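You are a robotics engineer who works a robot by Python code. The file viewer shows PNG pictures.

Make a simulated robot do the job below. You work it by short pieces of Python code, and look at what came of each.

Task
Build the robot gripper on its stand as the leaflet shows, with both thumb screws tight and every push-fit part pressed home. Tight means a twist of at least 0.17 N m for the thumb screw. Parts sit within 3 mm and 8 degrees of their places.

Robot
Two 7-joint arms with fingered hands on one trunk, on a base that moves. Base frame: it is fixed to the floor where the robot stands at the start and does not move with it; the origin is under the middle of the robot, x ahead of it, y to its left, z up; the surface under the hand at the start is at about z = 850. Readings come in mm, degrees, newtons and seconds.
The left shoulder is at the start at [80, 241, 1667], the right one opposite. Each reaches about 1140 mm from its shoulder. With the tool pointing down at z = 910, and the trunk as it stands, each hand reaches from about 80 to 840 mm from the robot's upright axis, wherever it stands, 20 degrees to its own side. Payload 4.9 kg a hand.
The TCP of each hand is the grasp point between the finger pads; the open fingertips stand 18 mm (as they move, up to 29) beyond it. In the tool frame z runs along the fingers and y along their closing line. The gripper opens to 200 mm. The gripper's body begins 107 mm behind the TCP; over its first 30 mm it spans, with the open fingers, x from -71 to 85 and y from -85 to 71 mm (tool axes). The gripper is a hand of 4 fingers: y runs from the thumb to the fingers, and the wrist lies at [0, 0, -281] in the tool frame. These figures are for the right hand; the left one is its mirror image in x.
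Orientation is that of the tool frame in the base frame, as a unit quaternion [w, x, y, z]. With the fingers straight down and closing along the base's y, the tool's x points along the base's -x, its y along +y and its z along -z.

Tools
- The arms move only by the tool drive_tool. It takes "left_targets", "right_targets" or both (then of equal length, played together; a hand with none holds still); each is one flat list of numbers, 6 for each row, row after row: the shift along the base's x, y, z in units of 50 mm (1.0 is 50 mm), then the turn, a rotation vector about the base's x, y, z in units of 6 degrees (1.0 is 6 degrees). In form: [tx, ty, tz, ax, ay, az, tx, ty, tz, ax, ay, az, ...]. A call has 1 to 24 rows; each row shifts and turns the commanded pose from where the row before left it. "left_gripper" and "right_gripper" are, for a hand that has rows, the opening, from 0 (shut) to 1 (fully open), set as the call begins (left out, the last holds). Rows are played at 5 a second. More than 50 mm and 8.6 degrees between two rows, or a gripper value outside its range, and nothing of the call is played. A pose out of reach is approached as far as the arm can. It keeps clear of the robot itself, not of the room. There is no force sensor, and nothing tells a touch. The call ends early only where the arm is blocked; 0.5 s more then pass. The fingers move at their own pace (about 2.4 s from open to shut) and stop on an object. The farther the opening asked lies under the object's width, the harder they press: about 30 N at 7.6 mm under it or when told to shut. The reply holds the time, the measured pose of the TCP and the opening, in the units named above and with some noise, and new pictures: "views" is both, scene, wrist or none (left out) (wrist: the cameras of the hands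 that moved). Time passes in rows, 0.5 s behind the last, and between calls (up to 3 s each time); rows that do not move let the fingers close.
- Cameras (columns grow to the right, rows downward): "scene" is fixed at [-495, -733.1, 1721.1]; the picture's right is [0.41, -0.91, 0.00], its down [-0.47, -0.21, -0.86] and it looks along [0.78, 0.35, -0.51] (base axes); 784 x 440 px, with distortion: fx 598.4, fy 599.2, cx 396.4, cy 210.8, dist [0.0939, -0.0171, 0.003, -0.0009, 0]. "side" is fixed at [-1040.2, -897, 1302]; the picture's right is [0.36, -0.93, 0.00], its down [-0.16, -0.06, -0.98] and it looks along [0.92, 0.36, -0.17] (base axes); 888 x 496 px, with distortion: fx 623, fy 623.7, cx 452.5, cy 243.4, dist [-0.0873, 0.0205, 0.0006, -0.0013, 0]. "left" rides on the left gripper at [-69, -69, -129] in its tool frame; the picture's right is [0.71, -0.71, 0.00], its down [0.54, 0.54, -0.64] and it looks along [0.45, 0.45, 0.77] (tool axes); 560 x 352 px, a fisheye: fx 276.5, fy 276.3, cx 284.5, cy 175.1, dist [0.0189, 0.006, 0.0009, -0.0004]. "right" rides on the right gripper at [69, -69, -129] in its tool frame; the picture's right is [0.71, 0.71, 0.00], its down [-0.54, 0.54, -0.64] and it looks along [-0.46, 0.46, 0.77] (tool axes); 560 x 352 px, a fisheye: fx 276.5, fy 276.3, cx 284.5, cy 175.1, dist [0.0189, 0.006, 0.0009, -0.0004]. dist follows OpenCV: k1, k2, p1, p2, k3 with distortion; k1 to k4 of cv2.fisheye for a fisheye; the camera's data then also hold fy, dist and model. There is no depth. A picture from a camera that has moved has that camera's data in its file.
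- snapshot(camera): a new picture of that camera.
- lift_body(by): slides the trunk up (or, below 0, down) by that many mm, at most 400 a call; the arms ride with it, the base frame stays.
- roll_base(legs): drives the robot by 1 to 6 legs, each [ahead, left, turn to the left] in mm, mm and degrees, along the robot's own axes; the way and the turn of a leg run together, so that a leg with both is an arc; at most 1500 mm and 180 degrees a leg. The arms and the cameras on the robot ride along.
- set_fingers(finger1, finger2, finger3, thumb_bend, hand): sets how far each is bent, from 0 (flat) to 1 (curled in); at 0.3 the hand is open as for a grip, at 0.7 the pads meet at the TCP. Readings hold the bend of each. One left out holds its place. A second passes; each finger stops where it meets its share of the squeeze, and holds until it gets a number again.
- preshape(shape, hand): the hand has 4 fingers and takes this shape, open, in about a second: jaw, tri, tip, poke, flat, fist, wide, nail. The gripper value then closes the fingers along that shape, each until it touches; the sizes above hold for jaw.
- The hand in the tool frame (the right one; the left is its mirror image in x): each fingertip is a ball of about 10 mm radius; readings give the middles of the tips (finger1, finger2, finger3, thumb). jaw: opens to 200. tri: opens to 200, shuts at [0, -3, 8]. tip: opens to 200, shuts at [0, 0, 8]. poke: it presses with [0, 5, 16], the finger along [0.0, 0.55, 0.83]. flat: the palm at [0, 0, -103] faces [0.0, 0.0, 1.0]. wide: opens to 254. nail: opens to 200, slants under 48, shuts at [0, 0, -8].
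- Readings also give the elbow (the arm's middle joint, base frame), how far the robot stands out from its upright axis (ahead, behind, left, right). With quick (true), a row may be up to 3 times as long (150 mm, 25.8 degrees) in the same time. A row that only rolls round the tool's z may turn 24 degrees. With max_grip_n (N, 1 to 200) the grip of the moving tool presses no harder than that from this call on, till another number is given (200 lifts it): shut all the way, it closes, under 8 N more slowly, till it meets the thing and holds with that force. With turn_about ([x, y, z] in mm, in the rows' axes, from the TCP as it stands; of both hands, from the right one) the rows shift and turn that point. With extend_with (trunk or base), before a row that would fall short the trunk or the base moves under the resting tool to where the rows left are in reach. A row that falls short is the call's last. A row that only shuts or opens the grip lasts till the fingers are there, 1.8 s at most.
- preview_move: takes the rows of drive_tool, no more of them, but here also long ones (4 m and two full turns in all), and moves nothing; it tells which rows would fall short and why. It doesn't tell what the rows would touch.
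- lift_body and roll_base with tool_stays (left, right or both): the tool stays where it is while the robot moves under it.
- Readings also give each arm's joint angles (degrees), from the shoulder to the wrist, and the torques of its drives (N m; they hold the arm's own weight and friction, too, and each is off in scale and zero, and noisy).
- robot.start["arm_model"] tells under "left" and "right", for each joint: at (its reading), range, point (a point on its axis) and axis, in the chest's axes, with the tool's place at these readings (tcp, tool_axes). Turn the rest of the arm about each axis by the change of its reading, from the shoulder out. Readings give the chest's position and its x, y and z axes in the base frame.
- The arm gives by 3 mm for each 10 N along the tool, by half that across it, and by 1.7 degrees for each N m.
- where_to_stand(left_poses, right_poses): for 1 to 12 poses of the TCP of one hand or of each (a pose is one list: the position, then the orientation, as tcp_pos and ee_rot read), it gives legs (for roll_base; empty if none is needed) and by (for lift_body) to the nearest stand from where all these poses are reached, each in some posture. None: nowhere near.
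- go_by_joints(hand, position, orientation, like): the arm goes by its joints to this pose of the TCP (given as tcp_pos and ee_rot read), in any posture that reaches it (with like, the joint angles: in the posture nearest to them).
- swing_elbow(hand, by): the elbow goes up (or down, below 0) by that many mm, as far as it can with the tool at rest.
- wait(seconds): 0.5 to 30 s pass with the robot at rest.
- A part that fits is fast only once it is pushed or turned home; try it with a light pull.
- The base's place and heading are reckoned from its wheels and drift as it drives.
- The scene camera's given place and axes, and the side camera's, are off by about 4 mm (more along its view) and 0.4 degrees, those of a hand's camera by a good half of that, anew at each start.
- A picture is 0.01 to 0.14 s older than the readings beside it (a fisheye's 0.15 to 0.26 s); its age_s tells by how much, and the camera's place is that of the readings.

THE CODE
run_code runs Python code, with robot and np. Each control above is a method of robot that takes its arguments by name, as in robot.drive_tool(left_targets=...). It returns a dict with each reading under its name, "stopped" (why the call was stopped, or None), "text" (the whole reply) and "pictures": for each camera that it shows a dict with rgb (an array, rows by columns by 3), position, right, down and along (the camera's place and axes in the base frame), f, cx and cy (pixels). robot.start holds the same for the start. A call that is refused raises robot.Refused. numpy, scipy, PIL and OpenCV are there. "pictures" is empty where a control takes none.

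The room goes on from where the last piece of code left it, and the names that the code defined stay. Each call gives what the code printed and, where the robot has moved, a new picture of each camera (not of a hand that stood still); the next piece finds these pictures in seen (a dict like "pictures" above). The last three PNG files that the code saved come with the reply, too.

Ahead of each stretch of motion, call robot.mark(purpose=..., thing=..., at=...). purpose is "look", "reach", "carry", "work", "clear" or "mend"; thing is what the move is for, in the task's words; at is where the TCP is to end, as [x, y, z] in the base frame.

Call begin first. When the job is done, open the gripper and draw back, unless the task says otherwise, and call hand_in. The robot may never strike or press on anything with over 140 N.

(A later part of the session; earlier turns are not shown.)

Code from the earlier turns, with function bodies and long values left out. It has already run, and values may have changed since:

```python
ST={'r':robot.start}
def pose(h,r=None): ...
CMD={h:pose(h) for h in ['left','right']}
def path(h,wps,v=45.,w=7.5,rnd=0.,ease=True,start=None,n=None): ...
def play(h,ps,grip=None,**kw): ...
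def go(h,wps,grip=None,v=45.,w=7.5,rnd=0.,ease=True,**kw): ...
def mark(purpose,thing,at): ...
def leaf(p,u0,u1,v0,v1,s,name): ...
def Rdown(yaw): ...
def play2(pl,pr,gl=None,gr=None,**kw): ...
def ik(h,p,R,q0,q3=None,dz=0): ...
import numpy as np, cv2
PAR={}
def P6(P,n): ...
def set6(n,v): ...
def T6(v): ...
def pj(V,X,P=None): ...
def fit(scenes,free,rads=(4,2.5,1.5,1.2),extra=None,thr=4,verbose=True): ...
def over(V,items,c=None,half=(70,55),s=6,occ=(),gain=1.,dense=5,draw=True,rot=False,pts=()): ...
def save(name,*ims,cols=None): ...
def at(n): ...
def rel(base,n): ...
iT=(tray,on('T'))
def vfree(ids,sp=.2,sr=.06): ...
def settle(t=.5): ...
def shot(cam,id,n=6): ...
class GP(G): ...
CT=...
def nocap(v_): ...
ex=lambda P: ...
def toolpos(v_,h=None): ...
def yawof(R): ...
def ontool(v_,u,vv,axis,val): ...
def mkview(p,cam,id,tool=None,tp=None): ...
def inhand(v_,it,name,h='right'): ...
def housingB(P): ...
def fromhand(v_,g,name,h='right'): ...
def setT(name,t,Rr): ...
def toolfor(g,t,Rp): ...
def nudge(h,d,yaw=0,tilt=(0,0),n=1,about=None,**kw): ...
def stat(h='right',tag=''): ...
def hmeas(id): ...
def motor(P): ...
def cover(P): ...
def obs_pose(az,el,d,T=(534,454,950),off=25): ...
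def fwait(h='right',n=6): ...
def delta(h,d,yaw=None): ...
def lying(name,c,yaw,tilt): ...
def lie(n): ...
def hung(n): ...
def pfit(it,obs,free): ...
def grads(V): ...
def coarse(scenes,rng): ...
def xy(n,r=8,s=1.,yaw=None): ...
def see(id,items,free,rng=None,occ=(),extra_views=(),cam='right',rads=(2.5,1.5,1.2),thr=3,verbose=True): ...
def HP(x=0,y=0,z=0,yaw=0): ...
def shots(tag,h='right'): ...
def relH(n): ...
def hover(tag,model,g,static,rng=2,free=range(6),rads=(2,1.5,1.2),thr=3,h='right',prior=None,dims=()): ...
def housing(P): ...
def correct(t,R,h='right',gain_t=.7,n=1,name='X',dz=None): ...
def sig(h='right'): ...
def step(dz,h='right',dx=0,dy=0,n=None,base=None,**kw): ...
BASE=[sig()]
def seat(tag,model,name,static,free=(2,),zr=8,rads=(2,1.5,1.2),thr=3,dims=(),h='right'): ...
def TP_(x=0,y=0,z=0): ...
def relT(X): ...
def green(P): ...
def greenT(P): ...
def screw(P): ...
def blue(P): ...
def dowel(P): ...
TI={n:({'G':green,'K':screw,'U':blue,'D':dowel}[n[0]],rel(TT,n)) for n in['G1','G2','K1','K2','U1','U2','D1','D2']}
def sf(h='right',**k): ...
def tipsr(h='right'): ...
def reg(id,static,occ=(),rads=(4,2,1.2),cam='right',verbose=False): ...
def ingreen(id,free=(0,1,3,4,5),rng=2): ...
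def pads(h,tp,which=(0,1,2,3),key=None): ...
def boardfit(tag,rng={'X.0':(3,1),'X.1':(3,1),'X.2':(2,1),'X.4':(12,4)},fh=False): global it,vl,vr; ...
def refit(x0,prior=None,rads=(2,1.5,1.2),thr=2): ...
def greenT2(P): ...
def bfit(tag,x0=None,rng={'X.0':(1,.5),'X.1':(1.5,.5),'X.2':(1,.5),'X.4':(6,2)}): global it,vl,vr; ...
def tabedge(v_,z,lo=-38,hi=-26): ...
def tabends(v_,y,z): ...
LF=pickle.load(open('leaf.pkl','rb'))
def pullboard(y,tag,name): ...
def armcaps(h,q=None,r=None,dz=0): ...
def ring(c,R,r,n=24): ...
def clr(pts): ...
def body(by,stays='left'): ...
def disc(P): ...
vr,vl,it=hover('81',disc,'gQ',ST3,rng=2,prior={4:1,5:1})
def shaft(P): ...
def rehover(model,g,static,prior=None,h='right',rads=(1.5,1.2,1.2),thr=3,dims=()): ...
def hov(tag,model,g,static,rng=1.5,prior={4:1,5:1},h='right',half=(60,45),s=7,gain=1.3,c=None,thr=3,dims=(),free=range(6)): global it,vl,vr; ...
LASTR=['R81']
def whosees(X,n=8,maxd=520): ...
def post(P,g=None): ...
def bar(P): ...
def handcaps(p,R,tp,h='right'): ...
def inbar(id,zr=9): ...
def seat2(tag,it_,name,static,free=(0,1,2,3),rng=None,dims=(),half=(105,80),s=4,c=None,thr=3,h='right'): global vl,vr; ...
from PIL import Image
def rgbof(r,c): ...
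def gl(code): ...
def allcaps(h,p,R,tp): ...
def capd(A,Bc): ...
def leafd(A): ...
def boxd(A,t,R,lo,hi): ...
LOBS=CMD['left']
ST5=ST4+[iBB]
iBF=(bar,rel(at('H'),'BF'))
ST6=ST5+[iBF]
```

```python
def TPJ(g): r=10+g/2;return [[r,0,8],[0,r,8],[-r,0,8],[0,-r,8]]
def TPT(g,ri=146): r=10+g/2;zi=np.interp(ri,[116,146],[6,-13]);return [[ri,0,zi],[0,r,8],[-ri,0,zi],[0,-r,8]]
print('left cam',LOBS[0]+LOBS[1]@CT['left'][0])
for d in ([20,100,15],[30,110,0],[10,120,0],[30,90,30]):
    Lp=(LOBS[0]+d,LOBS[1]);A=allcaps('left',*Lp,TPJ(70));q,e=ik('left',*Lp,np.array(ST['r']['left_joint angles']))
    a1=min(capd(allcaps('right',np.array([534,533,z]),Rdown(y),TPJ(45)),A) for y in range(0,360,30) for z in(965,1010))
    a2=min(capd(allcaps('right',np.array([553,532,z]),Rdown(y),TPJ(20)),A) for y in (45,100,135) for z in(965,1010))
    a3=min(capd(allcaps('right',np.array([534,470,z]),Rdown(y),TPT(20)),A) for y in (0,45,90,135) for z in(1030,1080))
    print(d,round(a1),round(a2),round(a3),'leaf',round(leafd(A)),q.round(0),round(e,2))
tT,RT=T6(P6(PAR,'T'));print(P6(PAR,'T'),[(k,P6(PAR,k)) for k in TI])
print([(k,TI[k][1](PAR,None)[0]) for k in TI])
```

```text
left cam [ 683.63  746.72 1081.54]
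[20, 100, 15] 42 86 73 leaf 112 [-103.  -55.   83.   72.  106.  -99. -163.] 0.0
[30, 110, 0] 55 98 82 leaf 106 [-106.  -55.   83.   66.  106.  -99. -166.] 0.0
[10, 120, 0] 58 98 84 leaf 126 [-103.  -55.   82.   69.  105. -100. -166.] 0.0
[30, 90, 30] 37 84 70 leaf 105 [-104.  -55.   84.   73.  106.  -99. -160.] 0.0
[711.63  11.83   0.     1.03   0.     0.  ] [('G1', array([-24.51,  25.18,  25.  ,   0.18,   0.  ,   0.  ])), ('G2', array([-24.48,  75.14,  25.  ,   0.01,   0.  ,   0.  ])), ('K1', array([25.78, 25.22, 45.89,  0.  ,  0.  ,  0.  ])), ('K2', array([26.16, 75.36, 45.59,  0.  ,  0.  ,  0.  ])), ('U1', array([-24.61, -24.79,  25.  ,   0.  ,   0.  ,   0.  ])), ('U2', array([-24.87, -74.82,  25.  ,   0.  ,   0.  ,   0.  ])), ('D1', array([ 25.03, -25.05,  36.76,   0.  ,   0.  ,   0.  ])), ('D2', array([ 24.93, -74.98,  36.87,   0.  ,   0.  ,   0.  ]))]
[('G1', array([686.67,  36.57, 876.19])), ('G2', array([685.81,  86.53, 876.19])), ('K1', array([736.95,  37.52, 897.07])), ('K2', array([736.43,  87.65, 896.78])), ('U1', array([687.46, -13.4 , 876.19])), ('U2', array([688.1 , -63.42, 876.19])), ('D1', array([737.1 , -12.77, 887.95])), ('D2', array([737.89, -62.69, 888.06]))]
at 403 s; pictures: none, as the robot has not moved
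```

```python
D1=TI['D1'][1](PAR,None)[0];D2=TI['D2'][1](PAR,None)[0]
LOBS2=(LOBS[0]+[12,88,5],LOBS[1])
p0,R0=CMD['right']
pR=path('right',[(p0+[0,-10,35],Rdown(3)),([570,200,1005],Rdown(25)),([D1[0]-10,D1[1]+8,975],Rdown(45)),([D1[0],D1[1]-2,925],Rdown(45))],rnd=1.0)
print([(x[0].round(0).tolist(),round(leafd(allcaps('right',*x,TPJ(200-i*15))))) for i,x in enumerate(pR)])
mark('reach','first dowel',D1)
ST['r']=robot.preshape(shape='jaw',hand='right');tipsr()
pl=path('left',[LOBS2],v=30)
play2(pl,pR,gl=70/200,gr=30/200);fwait();stat();tipsr()
v=shot('right','R111')
```

```text
[([521.0, 451.0, 994.0], 96), ([527.0, 417.0, 1007.0], 104), ([535.0, 375.0, 1009.0], 105), ([544.0, 331.0, 1008.0], 105), ([553.0, 287.0, 1007.0], 105), ([561.0, 243.0, 1006.0], 105), ([575.0, 202.0, 1004.0], 101), ([597.0, 164.0, 1000.0], 88), ([625.0, 129.0, 995.0], 81), ([652.0, 94.0, 989.0], 83), ([679.0, 58.0, 984.0], 100), ([705.0, 24.0, 978.0], 129), ([726.0, -2.0, 959.0], 154), ([735.0, -13.0, 936.0], 169), ([737.0, -15.0, 925.0], 169)]
[[111.9, 0.3, 8.2], [0.4, 107.2, 8.8], [-111.2, 0.7, 7.9], [0.0, -107.9, 9.2]] [0.29, 0.31, 0.29, 0.32] 194.4
 t 408.2 cmd [737.1  -14.77 925.  ] err [0.25 3.35 1.4 ] rot [ 0.1 -0.1 -0.1] gap 30.7 tq [ 1.44 27.77 10.16  2.6  -0.32 -0.29 -0.22]
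[[23.1, -0.5, 7.8], [0.4, 24.4, 8.2], [-25.3, 0.6, 8.2], [-0.2, -25.4, 8.4]] [0.64, 0.64, 0.64, 0.64] 30.7
at 408 s; pictures: scene, right, left, side
```

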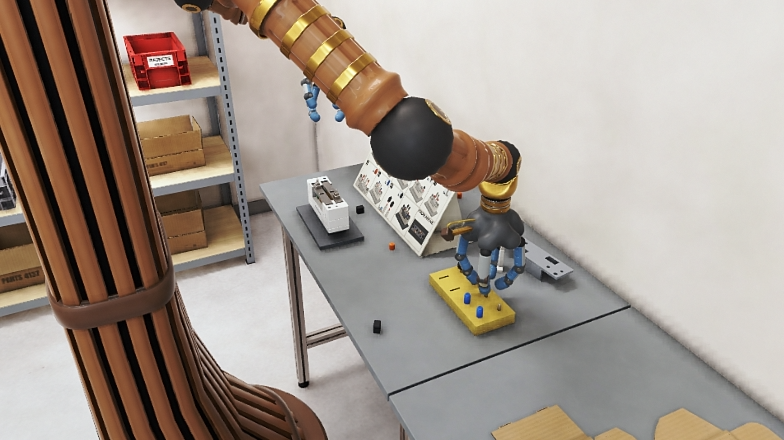

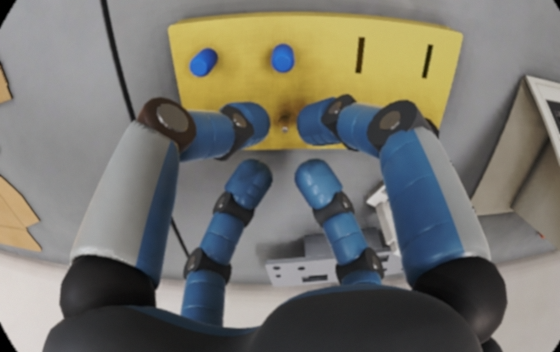

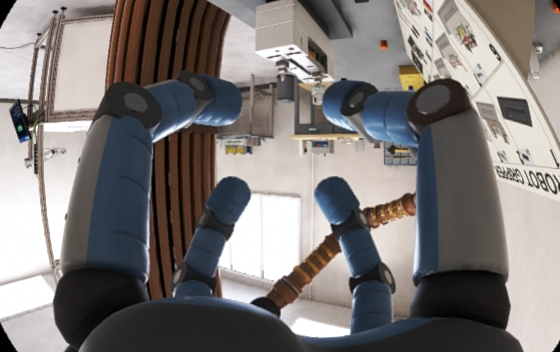

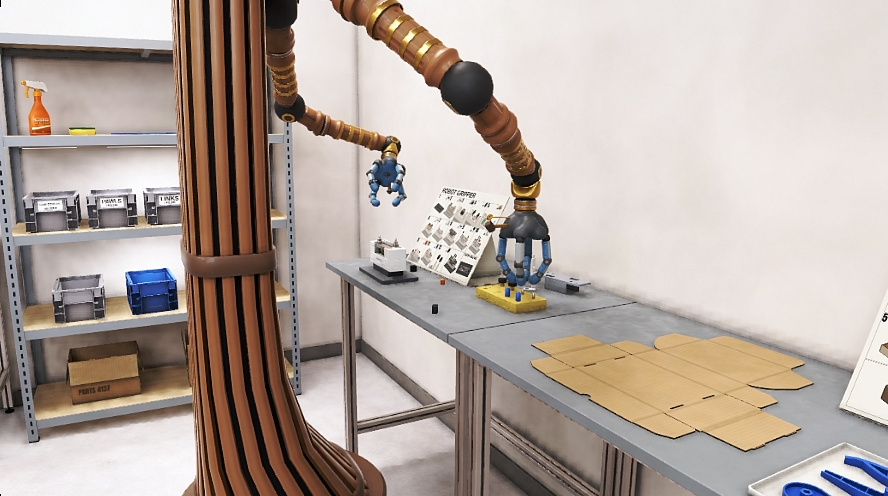

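```python
TS=[iT,TI['U1'],TI['U2'],TI['K1'],TI['K2']]
vf=vfree(['R111'],2,.3)
coarse([(v,TS)],{'v_R111.0':(3,1),'v_R111.1':(3,1)})
fit([(v,TS+[TI['D1']])],vf,rads=(3,2,1.3),verbose=False);print(P6(PAR,'v_R111'),toolpos(v)[0]-CMD['right'][0])
save('a.png',over(v,TS+[TI['D1']],half=(160,90),s=5,c=(310,90)))
save('b.png',over(v,[TI['D1'],iT],half=(25,25),s=16,c=(286,125)),over(v,[TI['D1']],half=(25,25),s=16,c=(286,125),draw=False))
```

```text
[-0.76  0.35 -0.07 -0.3   0.15  0.07] [-0.45  1.73 -0.09]
at 408 s; pictures: a.png, b.png
```

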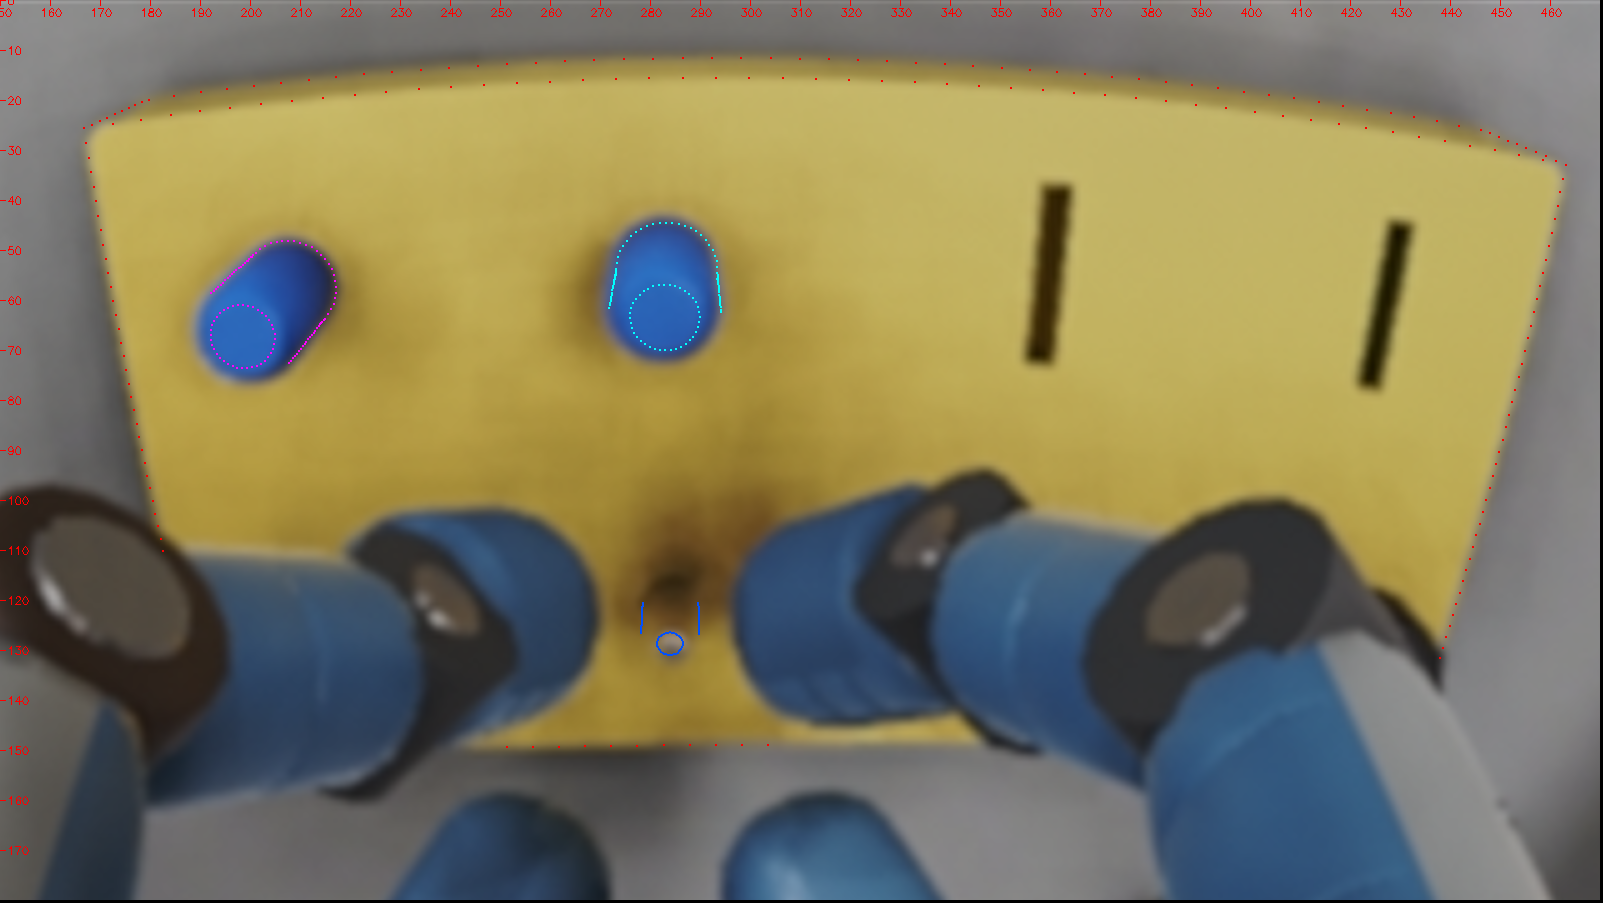

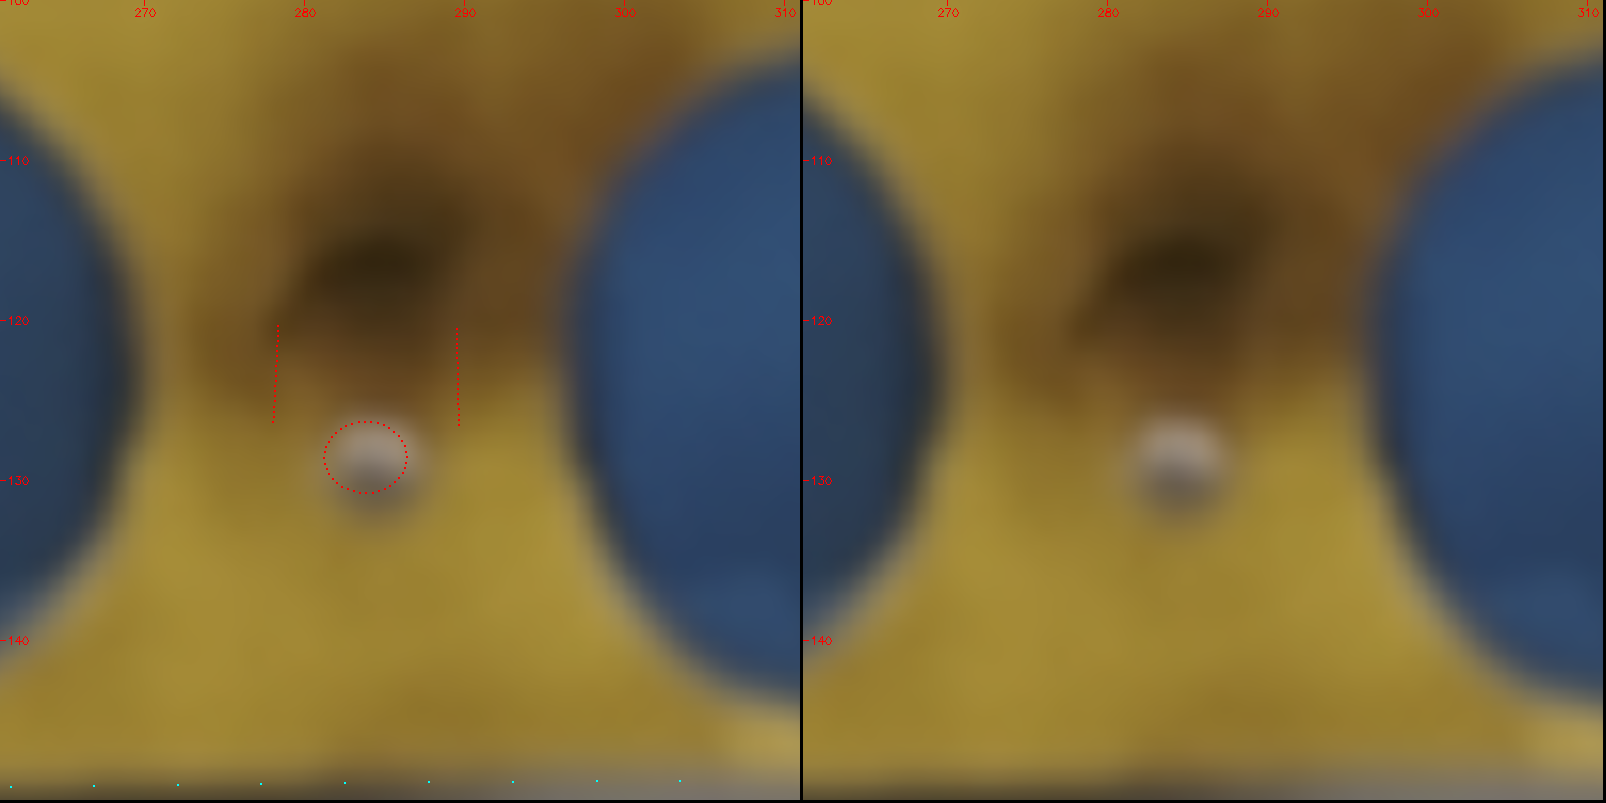

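```python
tg=np.r_[D1[:2]+[0,.3]-[-.45,1.73],896.5]
go('right',[(tg,Rdown(45))],v=14,grip=22/200);settle();stat();tipsr()
def trayshot(id,key):
    global v
    v=shot('right',id);vf=vfree([id],2,.3);S_=[iT]+[TI[k] for k in TI if k[0] in 'UK' and k not in GONE and k!=key]
    coarse([(v,S_)],{'v_%s.0'%id:(3,1),'v_%s.1'%id:(3,1)});fit([(v,S_)],vf,rads=(3,2,1.3),verbose=False)
    p,R=toolpos(v);print('tool-cmd',p-CMD['right'][0],'part-tool',TI[key][1](PAR,None)[0]-p);return S_
GONE=set()
S_=trayshot('R112','D1')
c_=pj(v,D1[None])[0]
save('b.png',over(v,[TI['D1'],iT],half=(30,30),s=13,c=c_),over(v,[TI['D1']],half=(30,30),s=13,c=c_,draw=False))
save('a.png',over(v,S_+[TI['D1']],half=(180,100),s=4,c=(310,100)))
```

```text
t 410.4 cmd [737.55 -14.2  896.5 ] err [-0.62  2.04 -0.1 ] rot [ 0.1 -0.1 -0.1] gap 22.1 tq [ 0.91 27.77 10.08  2.44 -0.27 -0.19 -0.3 ]
[[19.7, 0.5, 7.9], [-0.2, 20.2, 7.8], [-19.9, 0.2, 8.0], [0.7, -21.0, 8.1]] [0.66, 0.66, 0.66, 0.66] 22.1
tool-cmd [-0.64  0.26 -1.54] part-tool [ 0.19  1.17 -7.01]
at 410 s; pictures: scene, right, side, b.png, a.png
```

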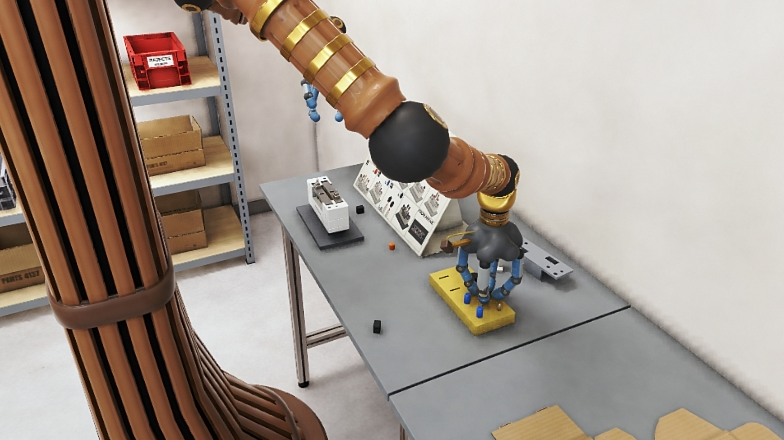

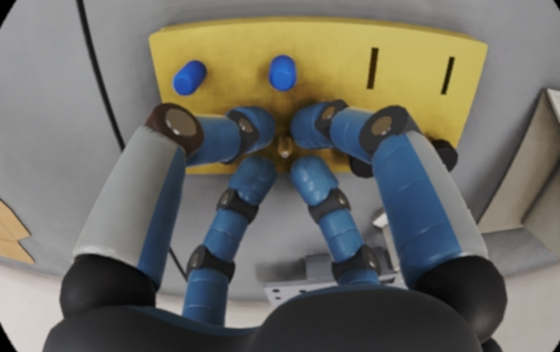

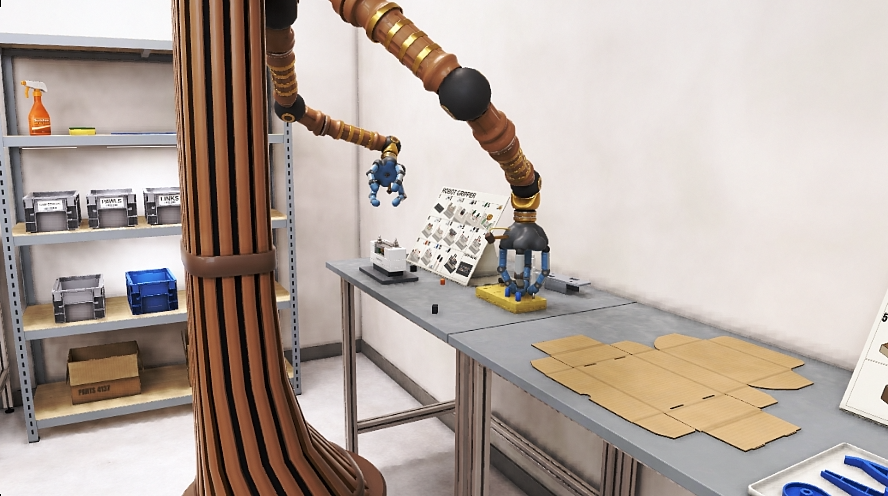

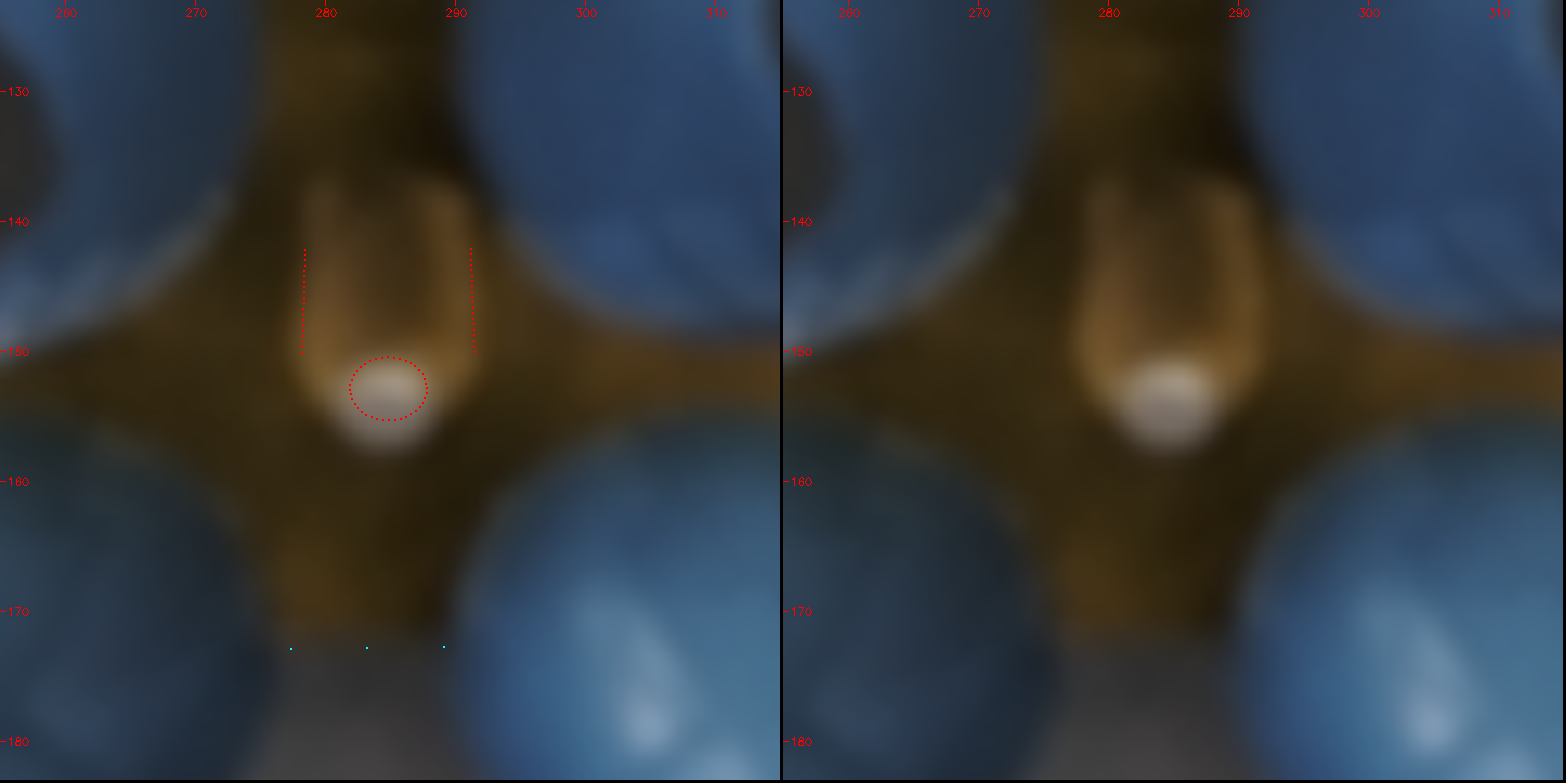

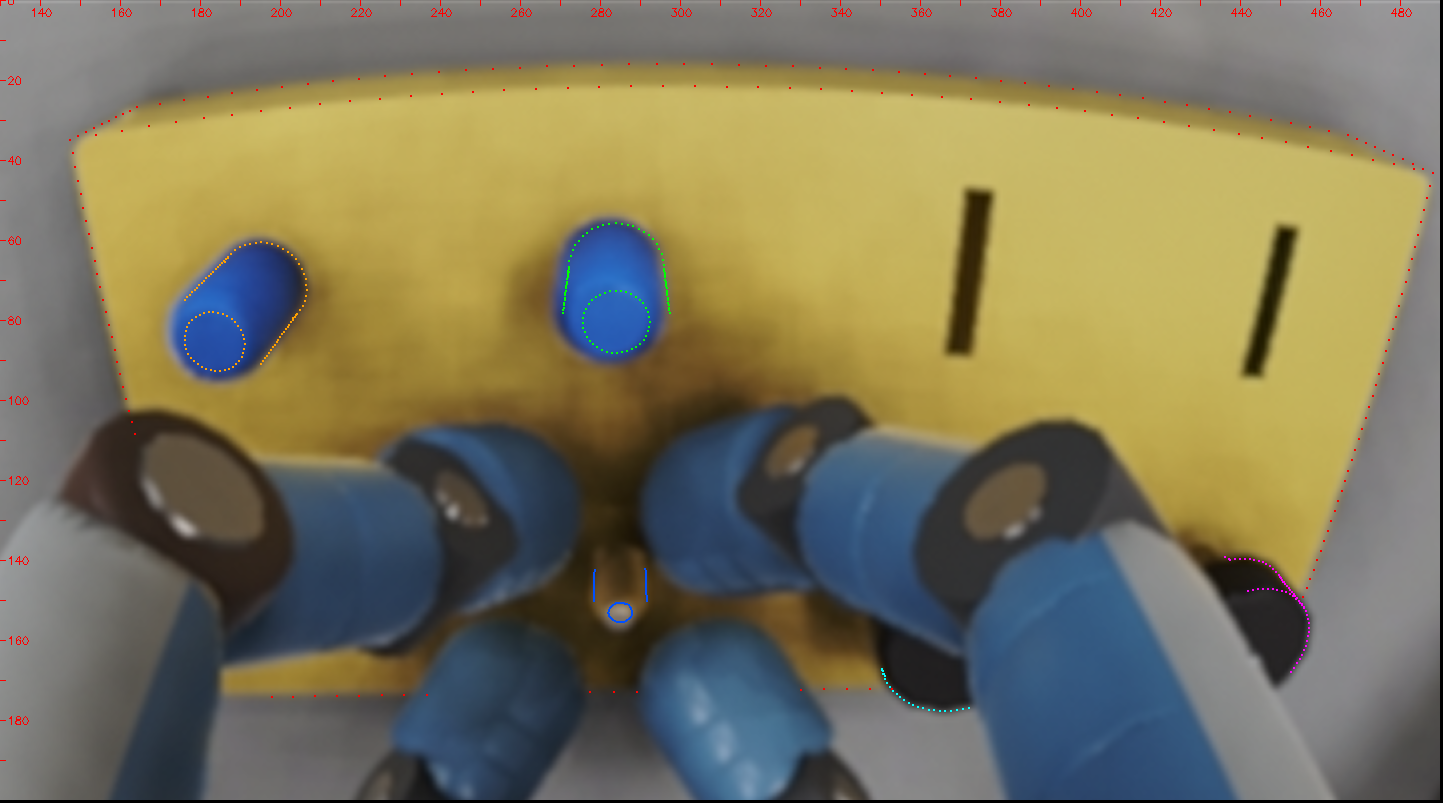

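```python
BASE[0]=sig()
step(-3.5,dx=.2,dy=1.2,n=2)
play('right',[CMD['right']]*2,grip=0,max_grip_n=6);fwait();tipsr();print(sig())
v=shot('right','R113');Image.fromarray(v['rgb'].astype('uint8')).crop((200,90,370,220)).resize((1020,780),Image.LANCZOS).save('a.png')
```

```text
cmdz 893.0 z 894.9 yield 2.0 F 1.6 gap 22.5 xyerr [0.44 1.51] tips [-0.2 20.2  7.8] [  0.7 -21.    8.1]
[[9.8, 0.4, 6.5], [-0.1, 11.1, 7.0], [-12.1, 0.0, 7.3], [-0.7, -10.7, 7.0]] [0.7, 0.7, 0.7, 0.69] 6.6
(np.float64(0.7999999999999545), np.float64(3.7514593593707226))
at 413 s; pictures: scene, right, side, a.png
```

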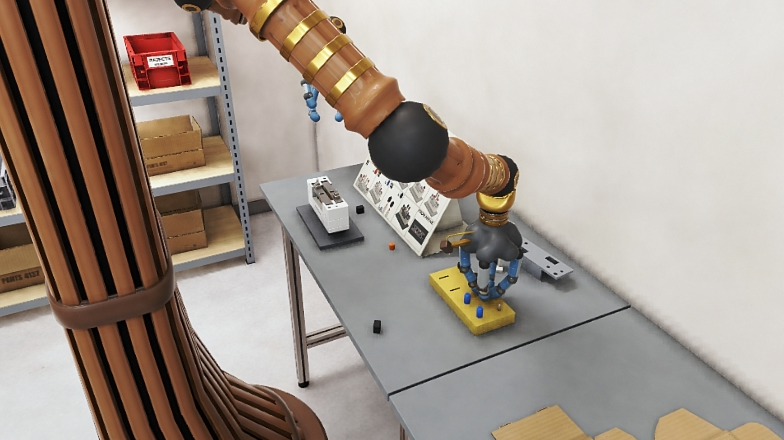

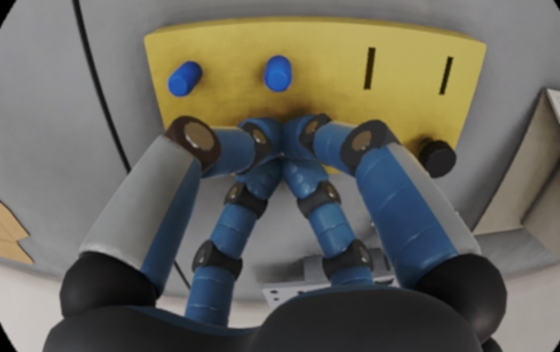

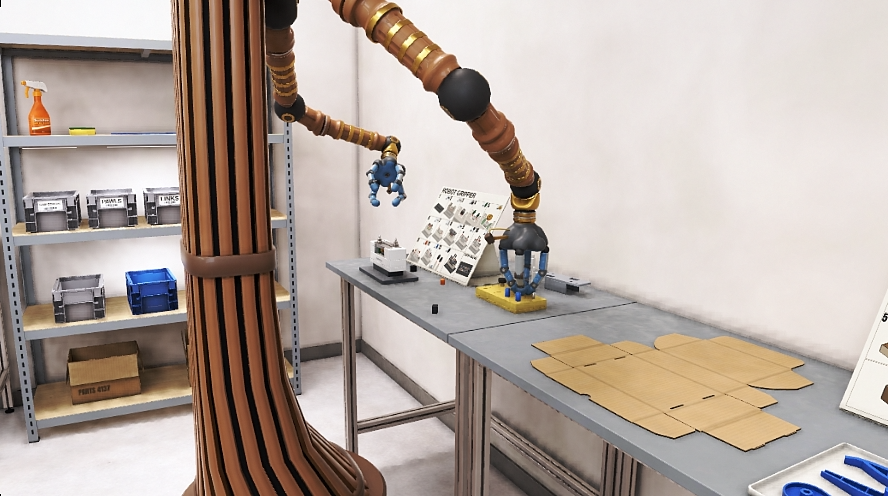

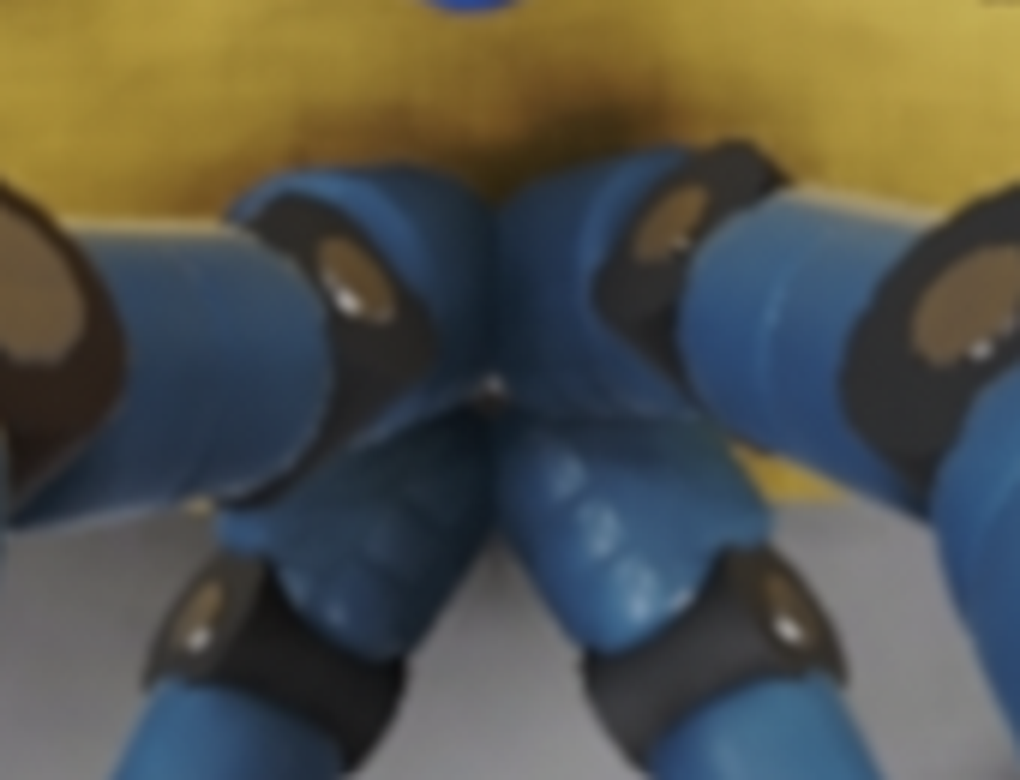

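```python
mark('carry','first dowel',HP(19,77.9,85)[0])
p0=CMD['right'][0];ps=path('right',[(p0+[0,0,14],None)],n=4,ease=False);ps+=path('right',[(p0+[0,0,42],None)],n=3,ease=False,start=ps[-1])
play('right',ps);tipsr();print(sig())
v=shot('right','R114');sc=shot('scene','sc114',10);sd=shot('side','sd114',10)
P_=pose('right')[0]-[0,0,20]
save('a.png',over(v,[iT],half=(50,50),s=6,c=(284,130),draw=False),over(sc,[iT],half=(25,25),s=12,c=pj(sc,P_[None])[0],draw=False),over(sd,[iT],half=(25,25),s=12,c=pj(sd,P_[None])[0],draw=False))
```

```text
[[9.8, 0.4, 6.5], [-0.1, 11.1, 7.0], [-12.1, 0.0, 7.3], [0.3, -12.1, 7.1]] [0.7, 0.7, 0.7, 0.69] 6.6
(np.float64(-0.5), np.float64(5.902430958654726))
at 415 s; pictures: scene, right, side, a.png
```

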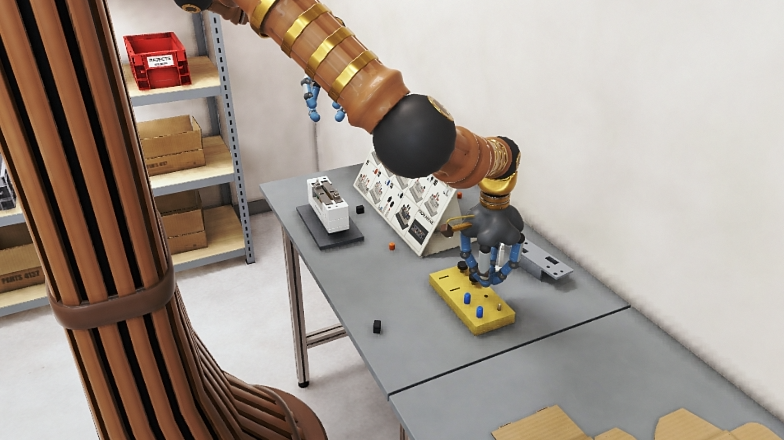

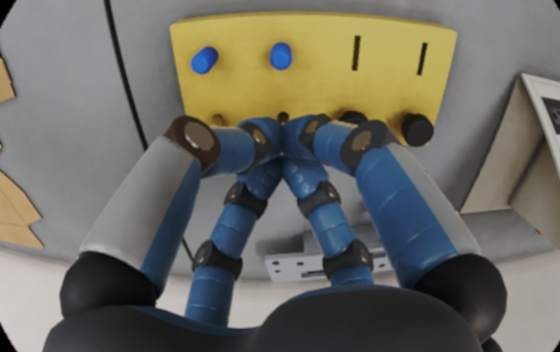

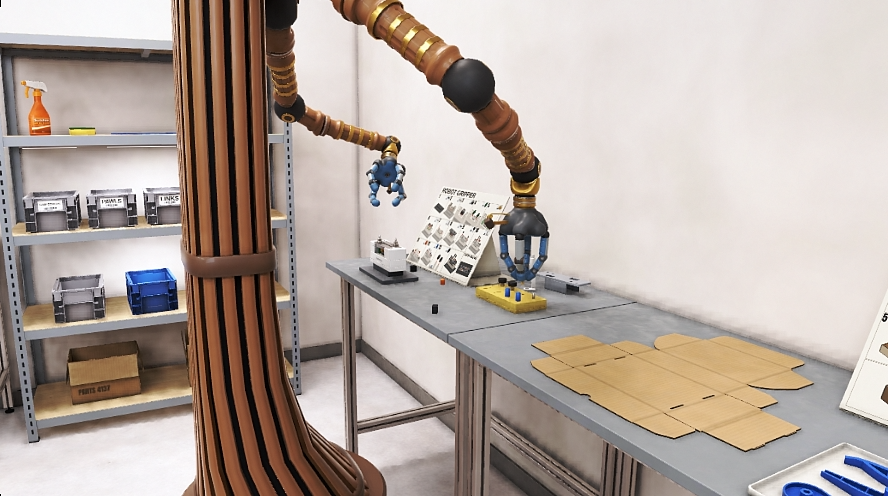

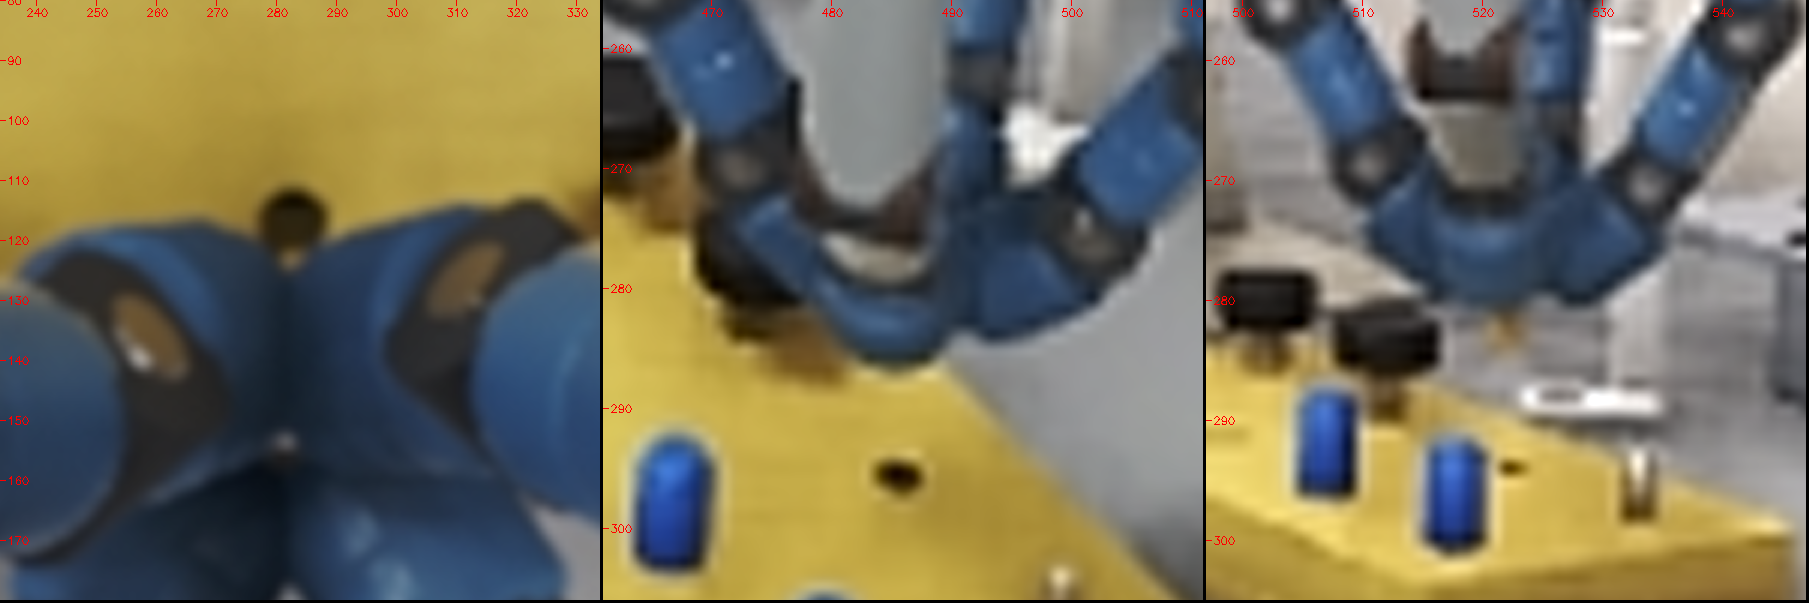

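```python
tgt=HP(19,77.9,100.5)[0]-[0,2.2,-1.5];p0,R0=CMD['right']
pR=path('right',[([715,15,1000],Rdown(50)),([600,190,1020],Rdown(72)),([tgt[0]+3,tgt[1]-10,1020],Rdown(100)),(tgt,Rdown(100))],rnd=1.0)
print([(x[0].round(0).tolist(),round(leafd(allcaps('right',*x,TPJ(2))))) for i,x in enumerate(pR)])
print(min(capd(allcaps('right',*x,TPJ(2)),allcaps('left',*CMD['left'],TPJ(70))) for x in pR))
play('right',pR);settle();stat();tipsr()
def hfit(tag,static,h='right',occ=()):
    global vr,vl
    vr,vl=shots(tag,h);LASTR[0]=vr['id'];vf=vfree([vr['id'],vl['id']],2,.3)
    coarse([(vr,static[:1],list(occ))],{'v_%s.0'%vr['id']:(3,1),'v_%s.1'%vr['id']:(3,1)})
    fit([(vr,static,list(occ)),(vl,static,list(occ))],vf,rads=(3.5,2,1.3),verbose=False)
    p,R=toolpos(vr);tH,RH=HP();print('tool in H',(p-tH)@RH,'tilt',np.degrees((R[:,2]@RH)[:2]),'tool-cmd',p-CMD[h][0],'vL',P6(PAR,'v_'+vl['id']));return (p-tH)@RH
hfit('115',ST6)
c_=HP(19,77.9,78)[0][None]
save('a.png',over(vr,ST6,half=(110,85),s=4,c=pj(vr,c_)[0]-[0,30],gain=1.3),over(vl,ST6,half=(55,42),s=8,c=pj(vl,c_)[0],rot=True),over(vl,ST6,half=(55,42),s=8,c=pj(vl,c_)[0],rot=True,draw=False),cols=2)
```

```text
[([732.0, -6.0, 952.0], 163), ([717.0, 13.0, 983.0], 145), ([698.0, 41.0, 1001.0], 125), ([676.0, 75.0, 1007.0], 108), ([653.0, 110.0, 1011.0], 106), ([629.0, 145.0, 1015.0], 118), ([609.0, 182.0, 1018.0], 121), ([597.0, 221.0, 1020.0], 124), ([590.0, 263.0, 1020.0], 128), ([585.0, 305.0, 1020.0], 131), ([580.0, 347.0, 1020.0], 135), ([574.0, 389.0, 1020.0], 139), ([569.0, 431.0, 1020.0], 143), ([563.0, 473.0, 1020.0], 148), ([558.0, 508.0, 1011.0], 148), ([555.0, 527.0, 996.0], 143), ([554.0, 530.0, 986.0], 139)]
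79.23025313745279
 t 419.0 cmd [553.97 529.63 986.07] err [ 0.38  2.49 -0.07] rot [ 0.1  0.2 -0. ] gap 5.7 tq [ 1.18 28.13 10.48  3.88 -0.32 -0.2  -0.25]
[[10.3, -1.5, 7.2], [0.0, 10.6, 7.1], [-12.1, -0.9, 6.9], [0.3, -12.1, 7.1]] [0.7, 0.7, 0.7, 0.69] 5.7
tool in H [18.57 78.57 99.66] tilt [-0.47  0.07] tool-cmd [-0.43  2.87 -2.34] vL [ 0.09  1.28 -1.1   0.03  0.19  0.28]
at 419 s; pictures: scene, right, side, a.png
```

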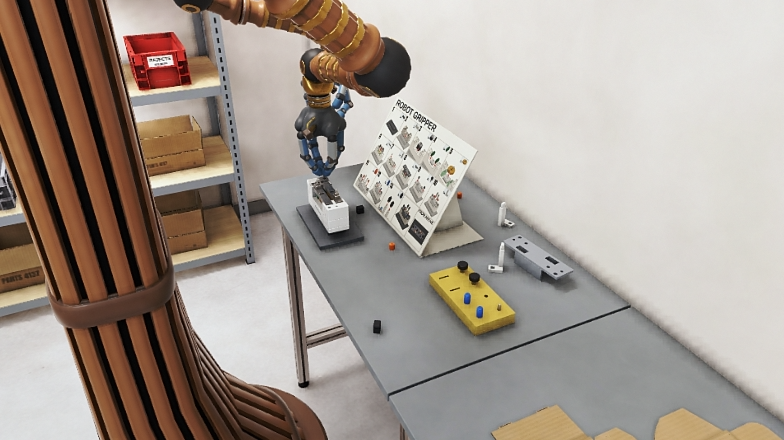

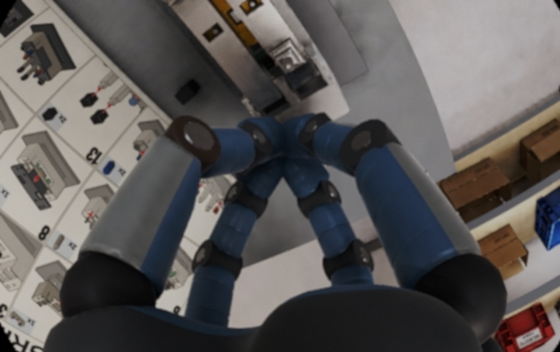

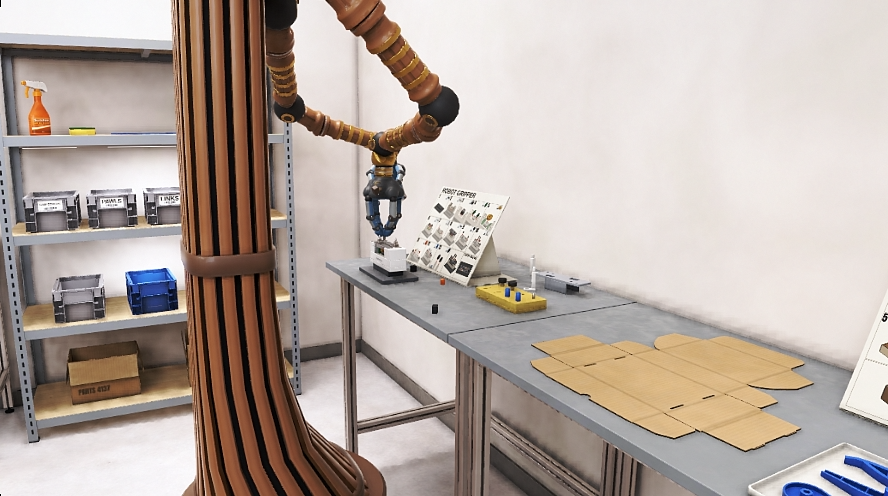

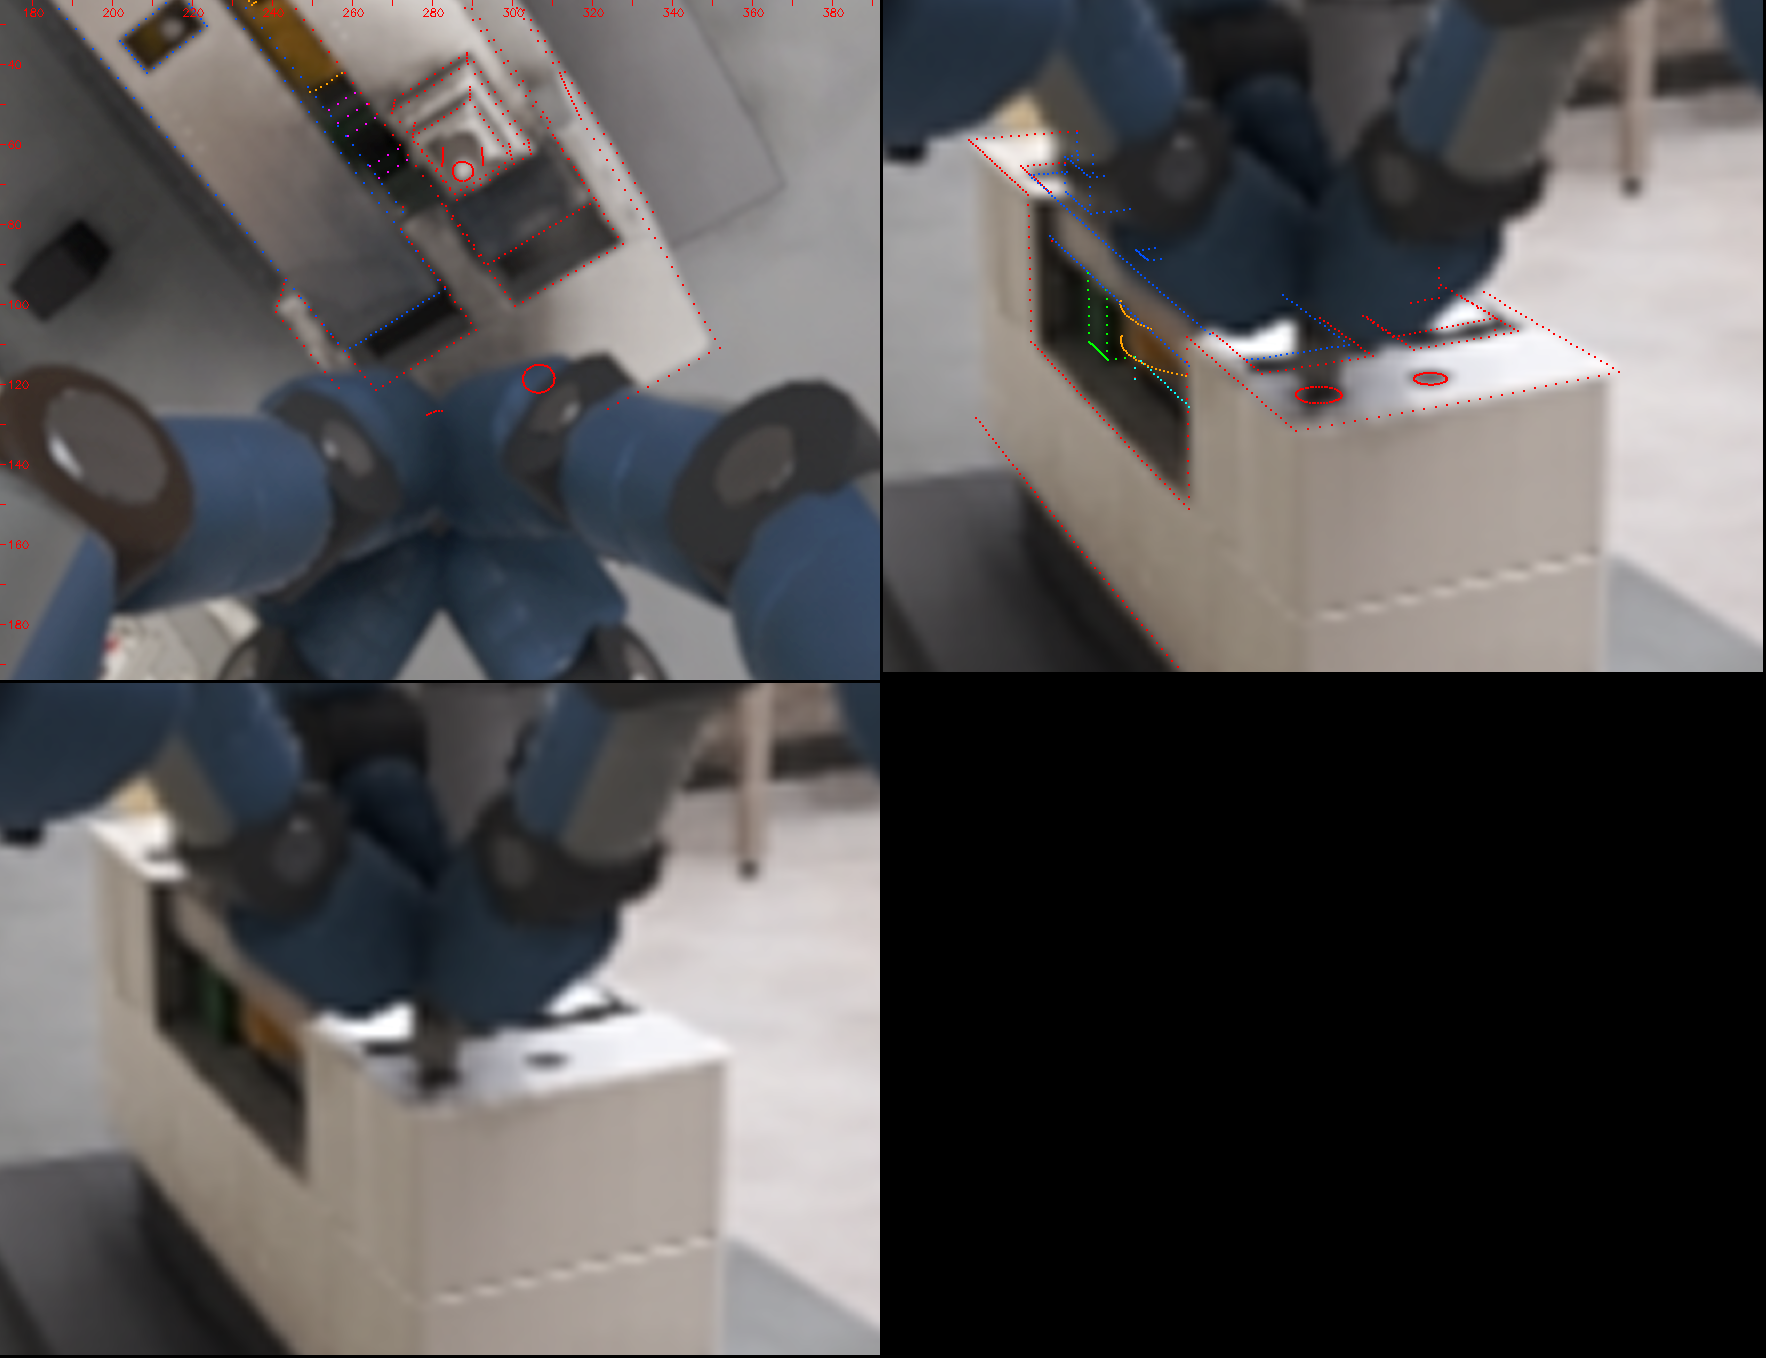

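```python
BASE[0]=sig()
step(-7,dy=-.3,n=2);step(-4,n=1);step(-4,n=1);settle();print(sig(),BASE[0])
hfit('116',ST6)
save('a.png',over(vl,ST6,half=(45,35),s=10,c=pj(vl,c_)[0],rot=True),over(vl,ST6,half=(45,35),s=10,c=pj(vl,c_)[0],rot=True,draw=False),cols=2)
```

```text
cmdz 979.1 z 979.8 yield 0.8 F 0.3 gap 5.8 xyerr [-0.92  2.48] tips [ 0.  10.6  7.1] [  0.1 -10.7   7.1]
cmdz 975.1 z 976.9 yield 1.9 F 2.4 gap 5.8 xyerr [-1.61  2.68] tips [ 0.  10.6  7.1] [  0.1 -10.7   7.1]
cmdz 971.1 z 975.3 yield 4.3 F 5.1 gap 6.1 xyerr [-0.92  3.26] tips [ 0.  10.6  7.1] [  0.1 -10.7   7.1]
(np.float64(4.130410316331222), np.float64(5.582959314506778)) (np.float64(-0.06958968366882345), np.float64(9.560511515539499))
tool in H [18.59 79.03 88.03] tilt [-0.61  0.13] tool-cmd [-0.4   3.63  1.03] vL [-0.38 -1.49 -1.02  0.12  0.21  0.3 ]
at 421 s; pictures: scene, right, side, a.png
```

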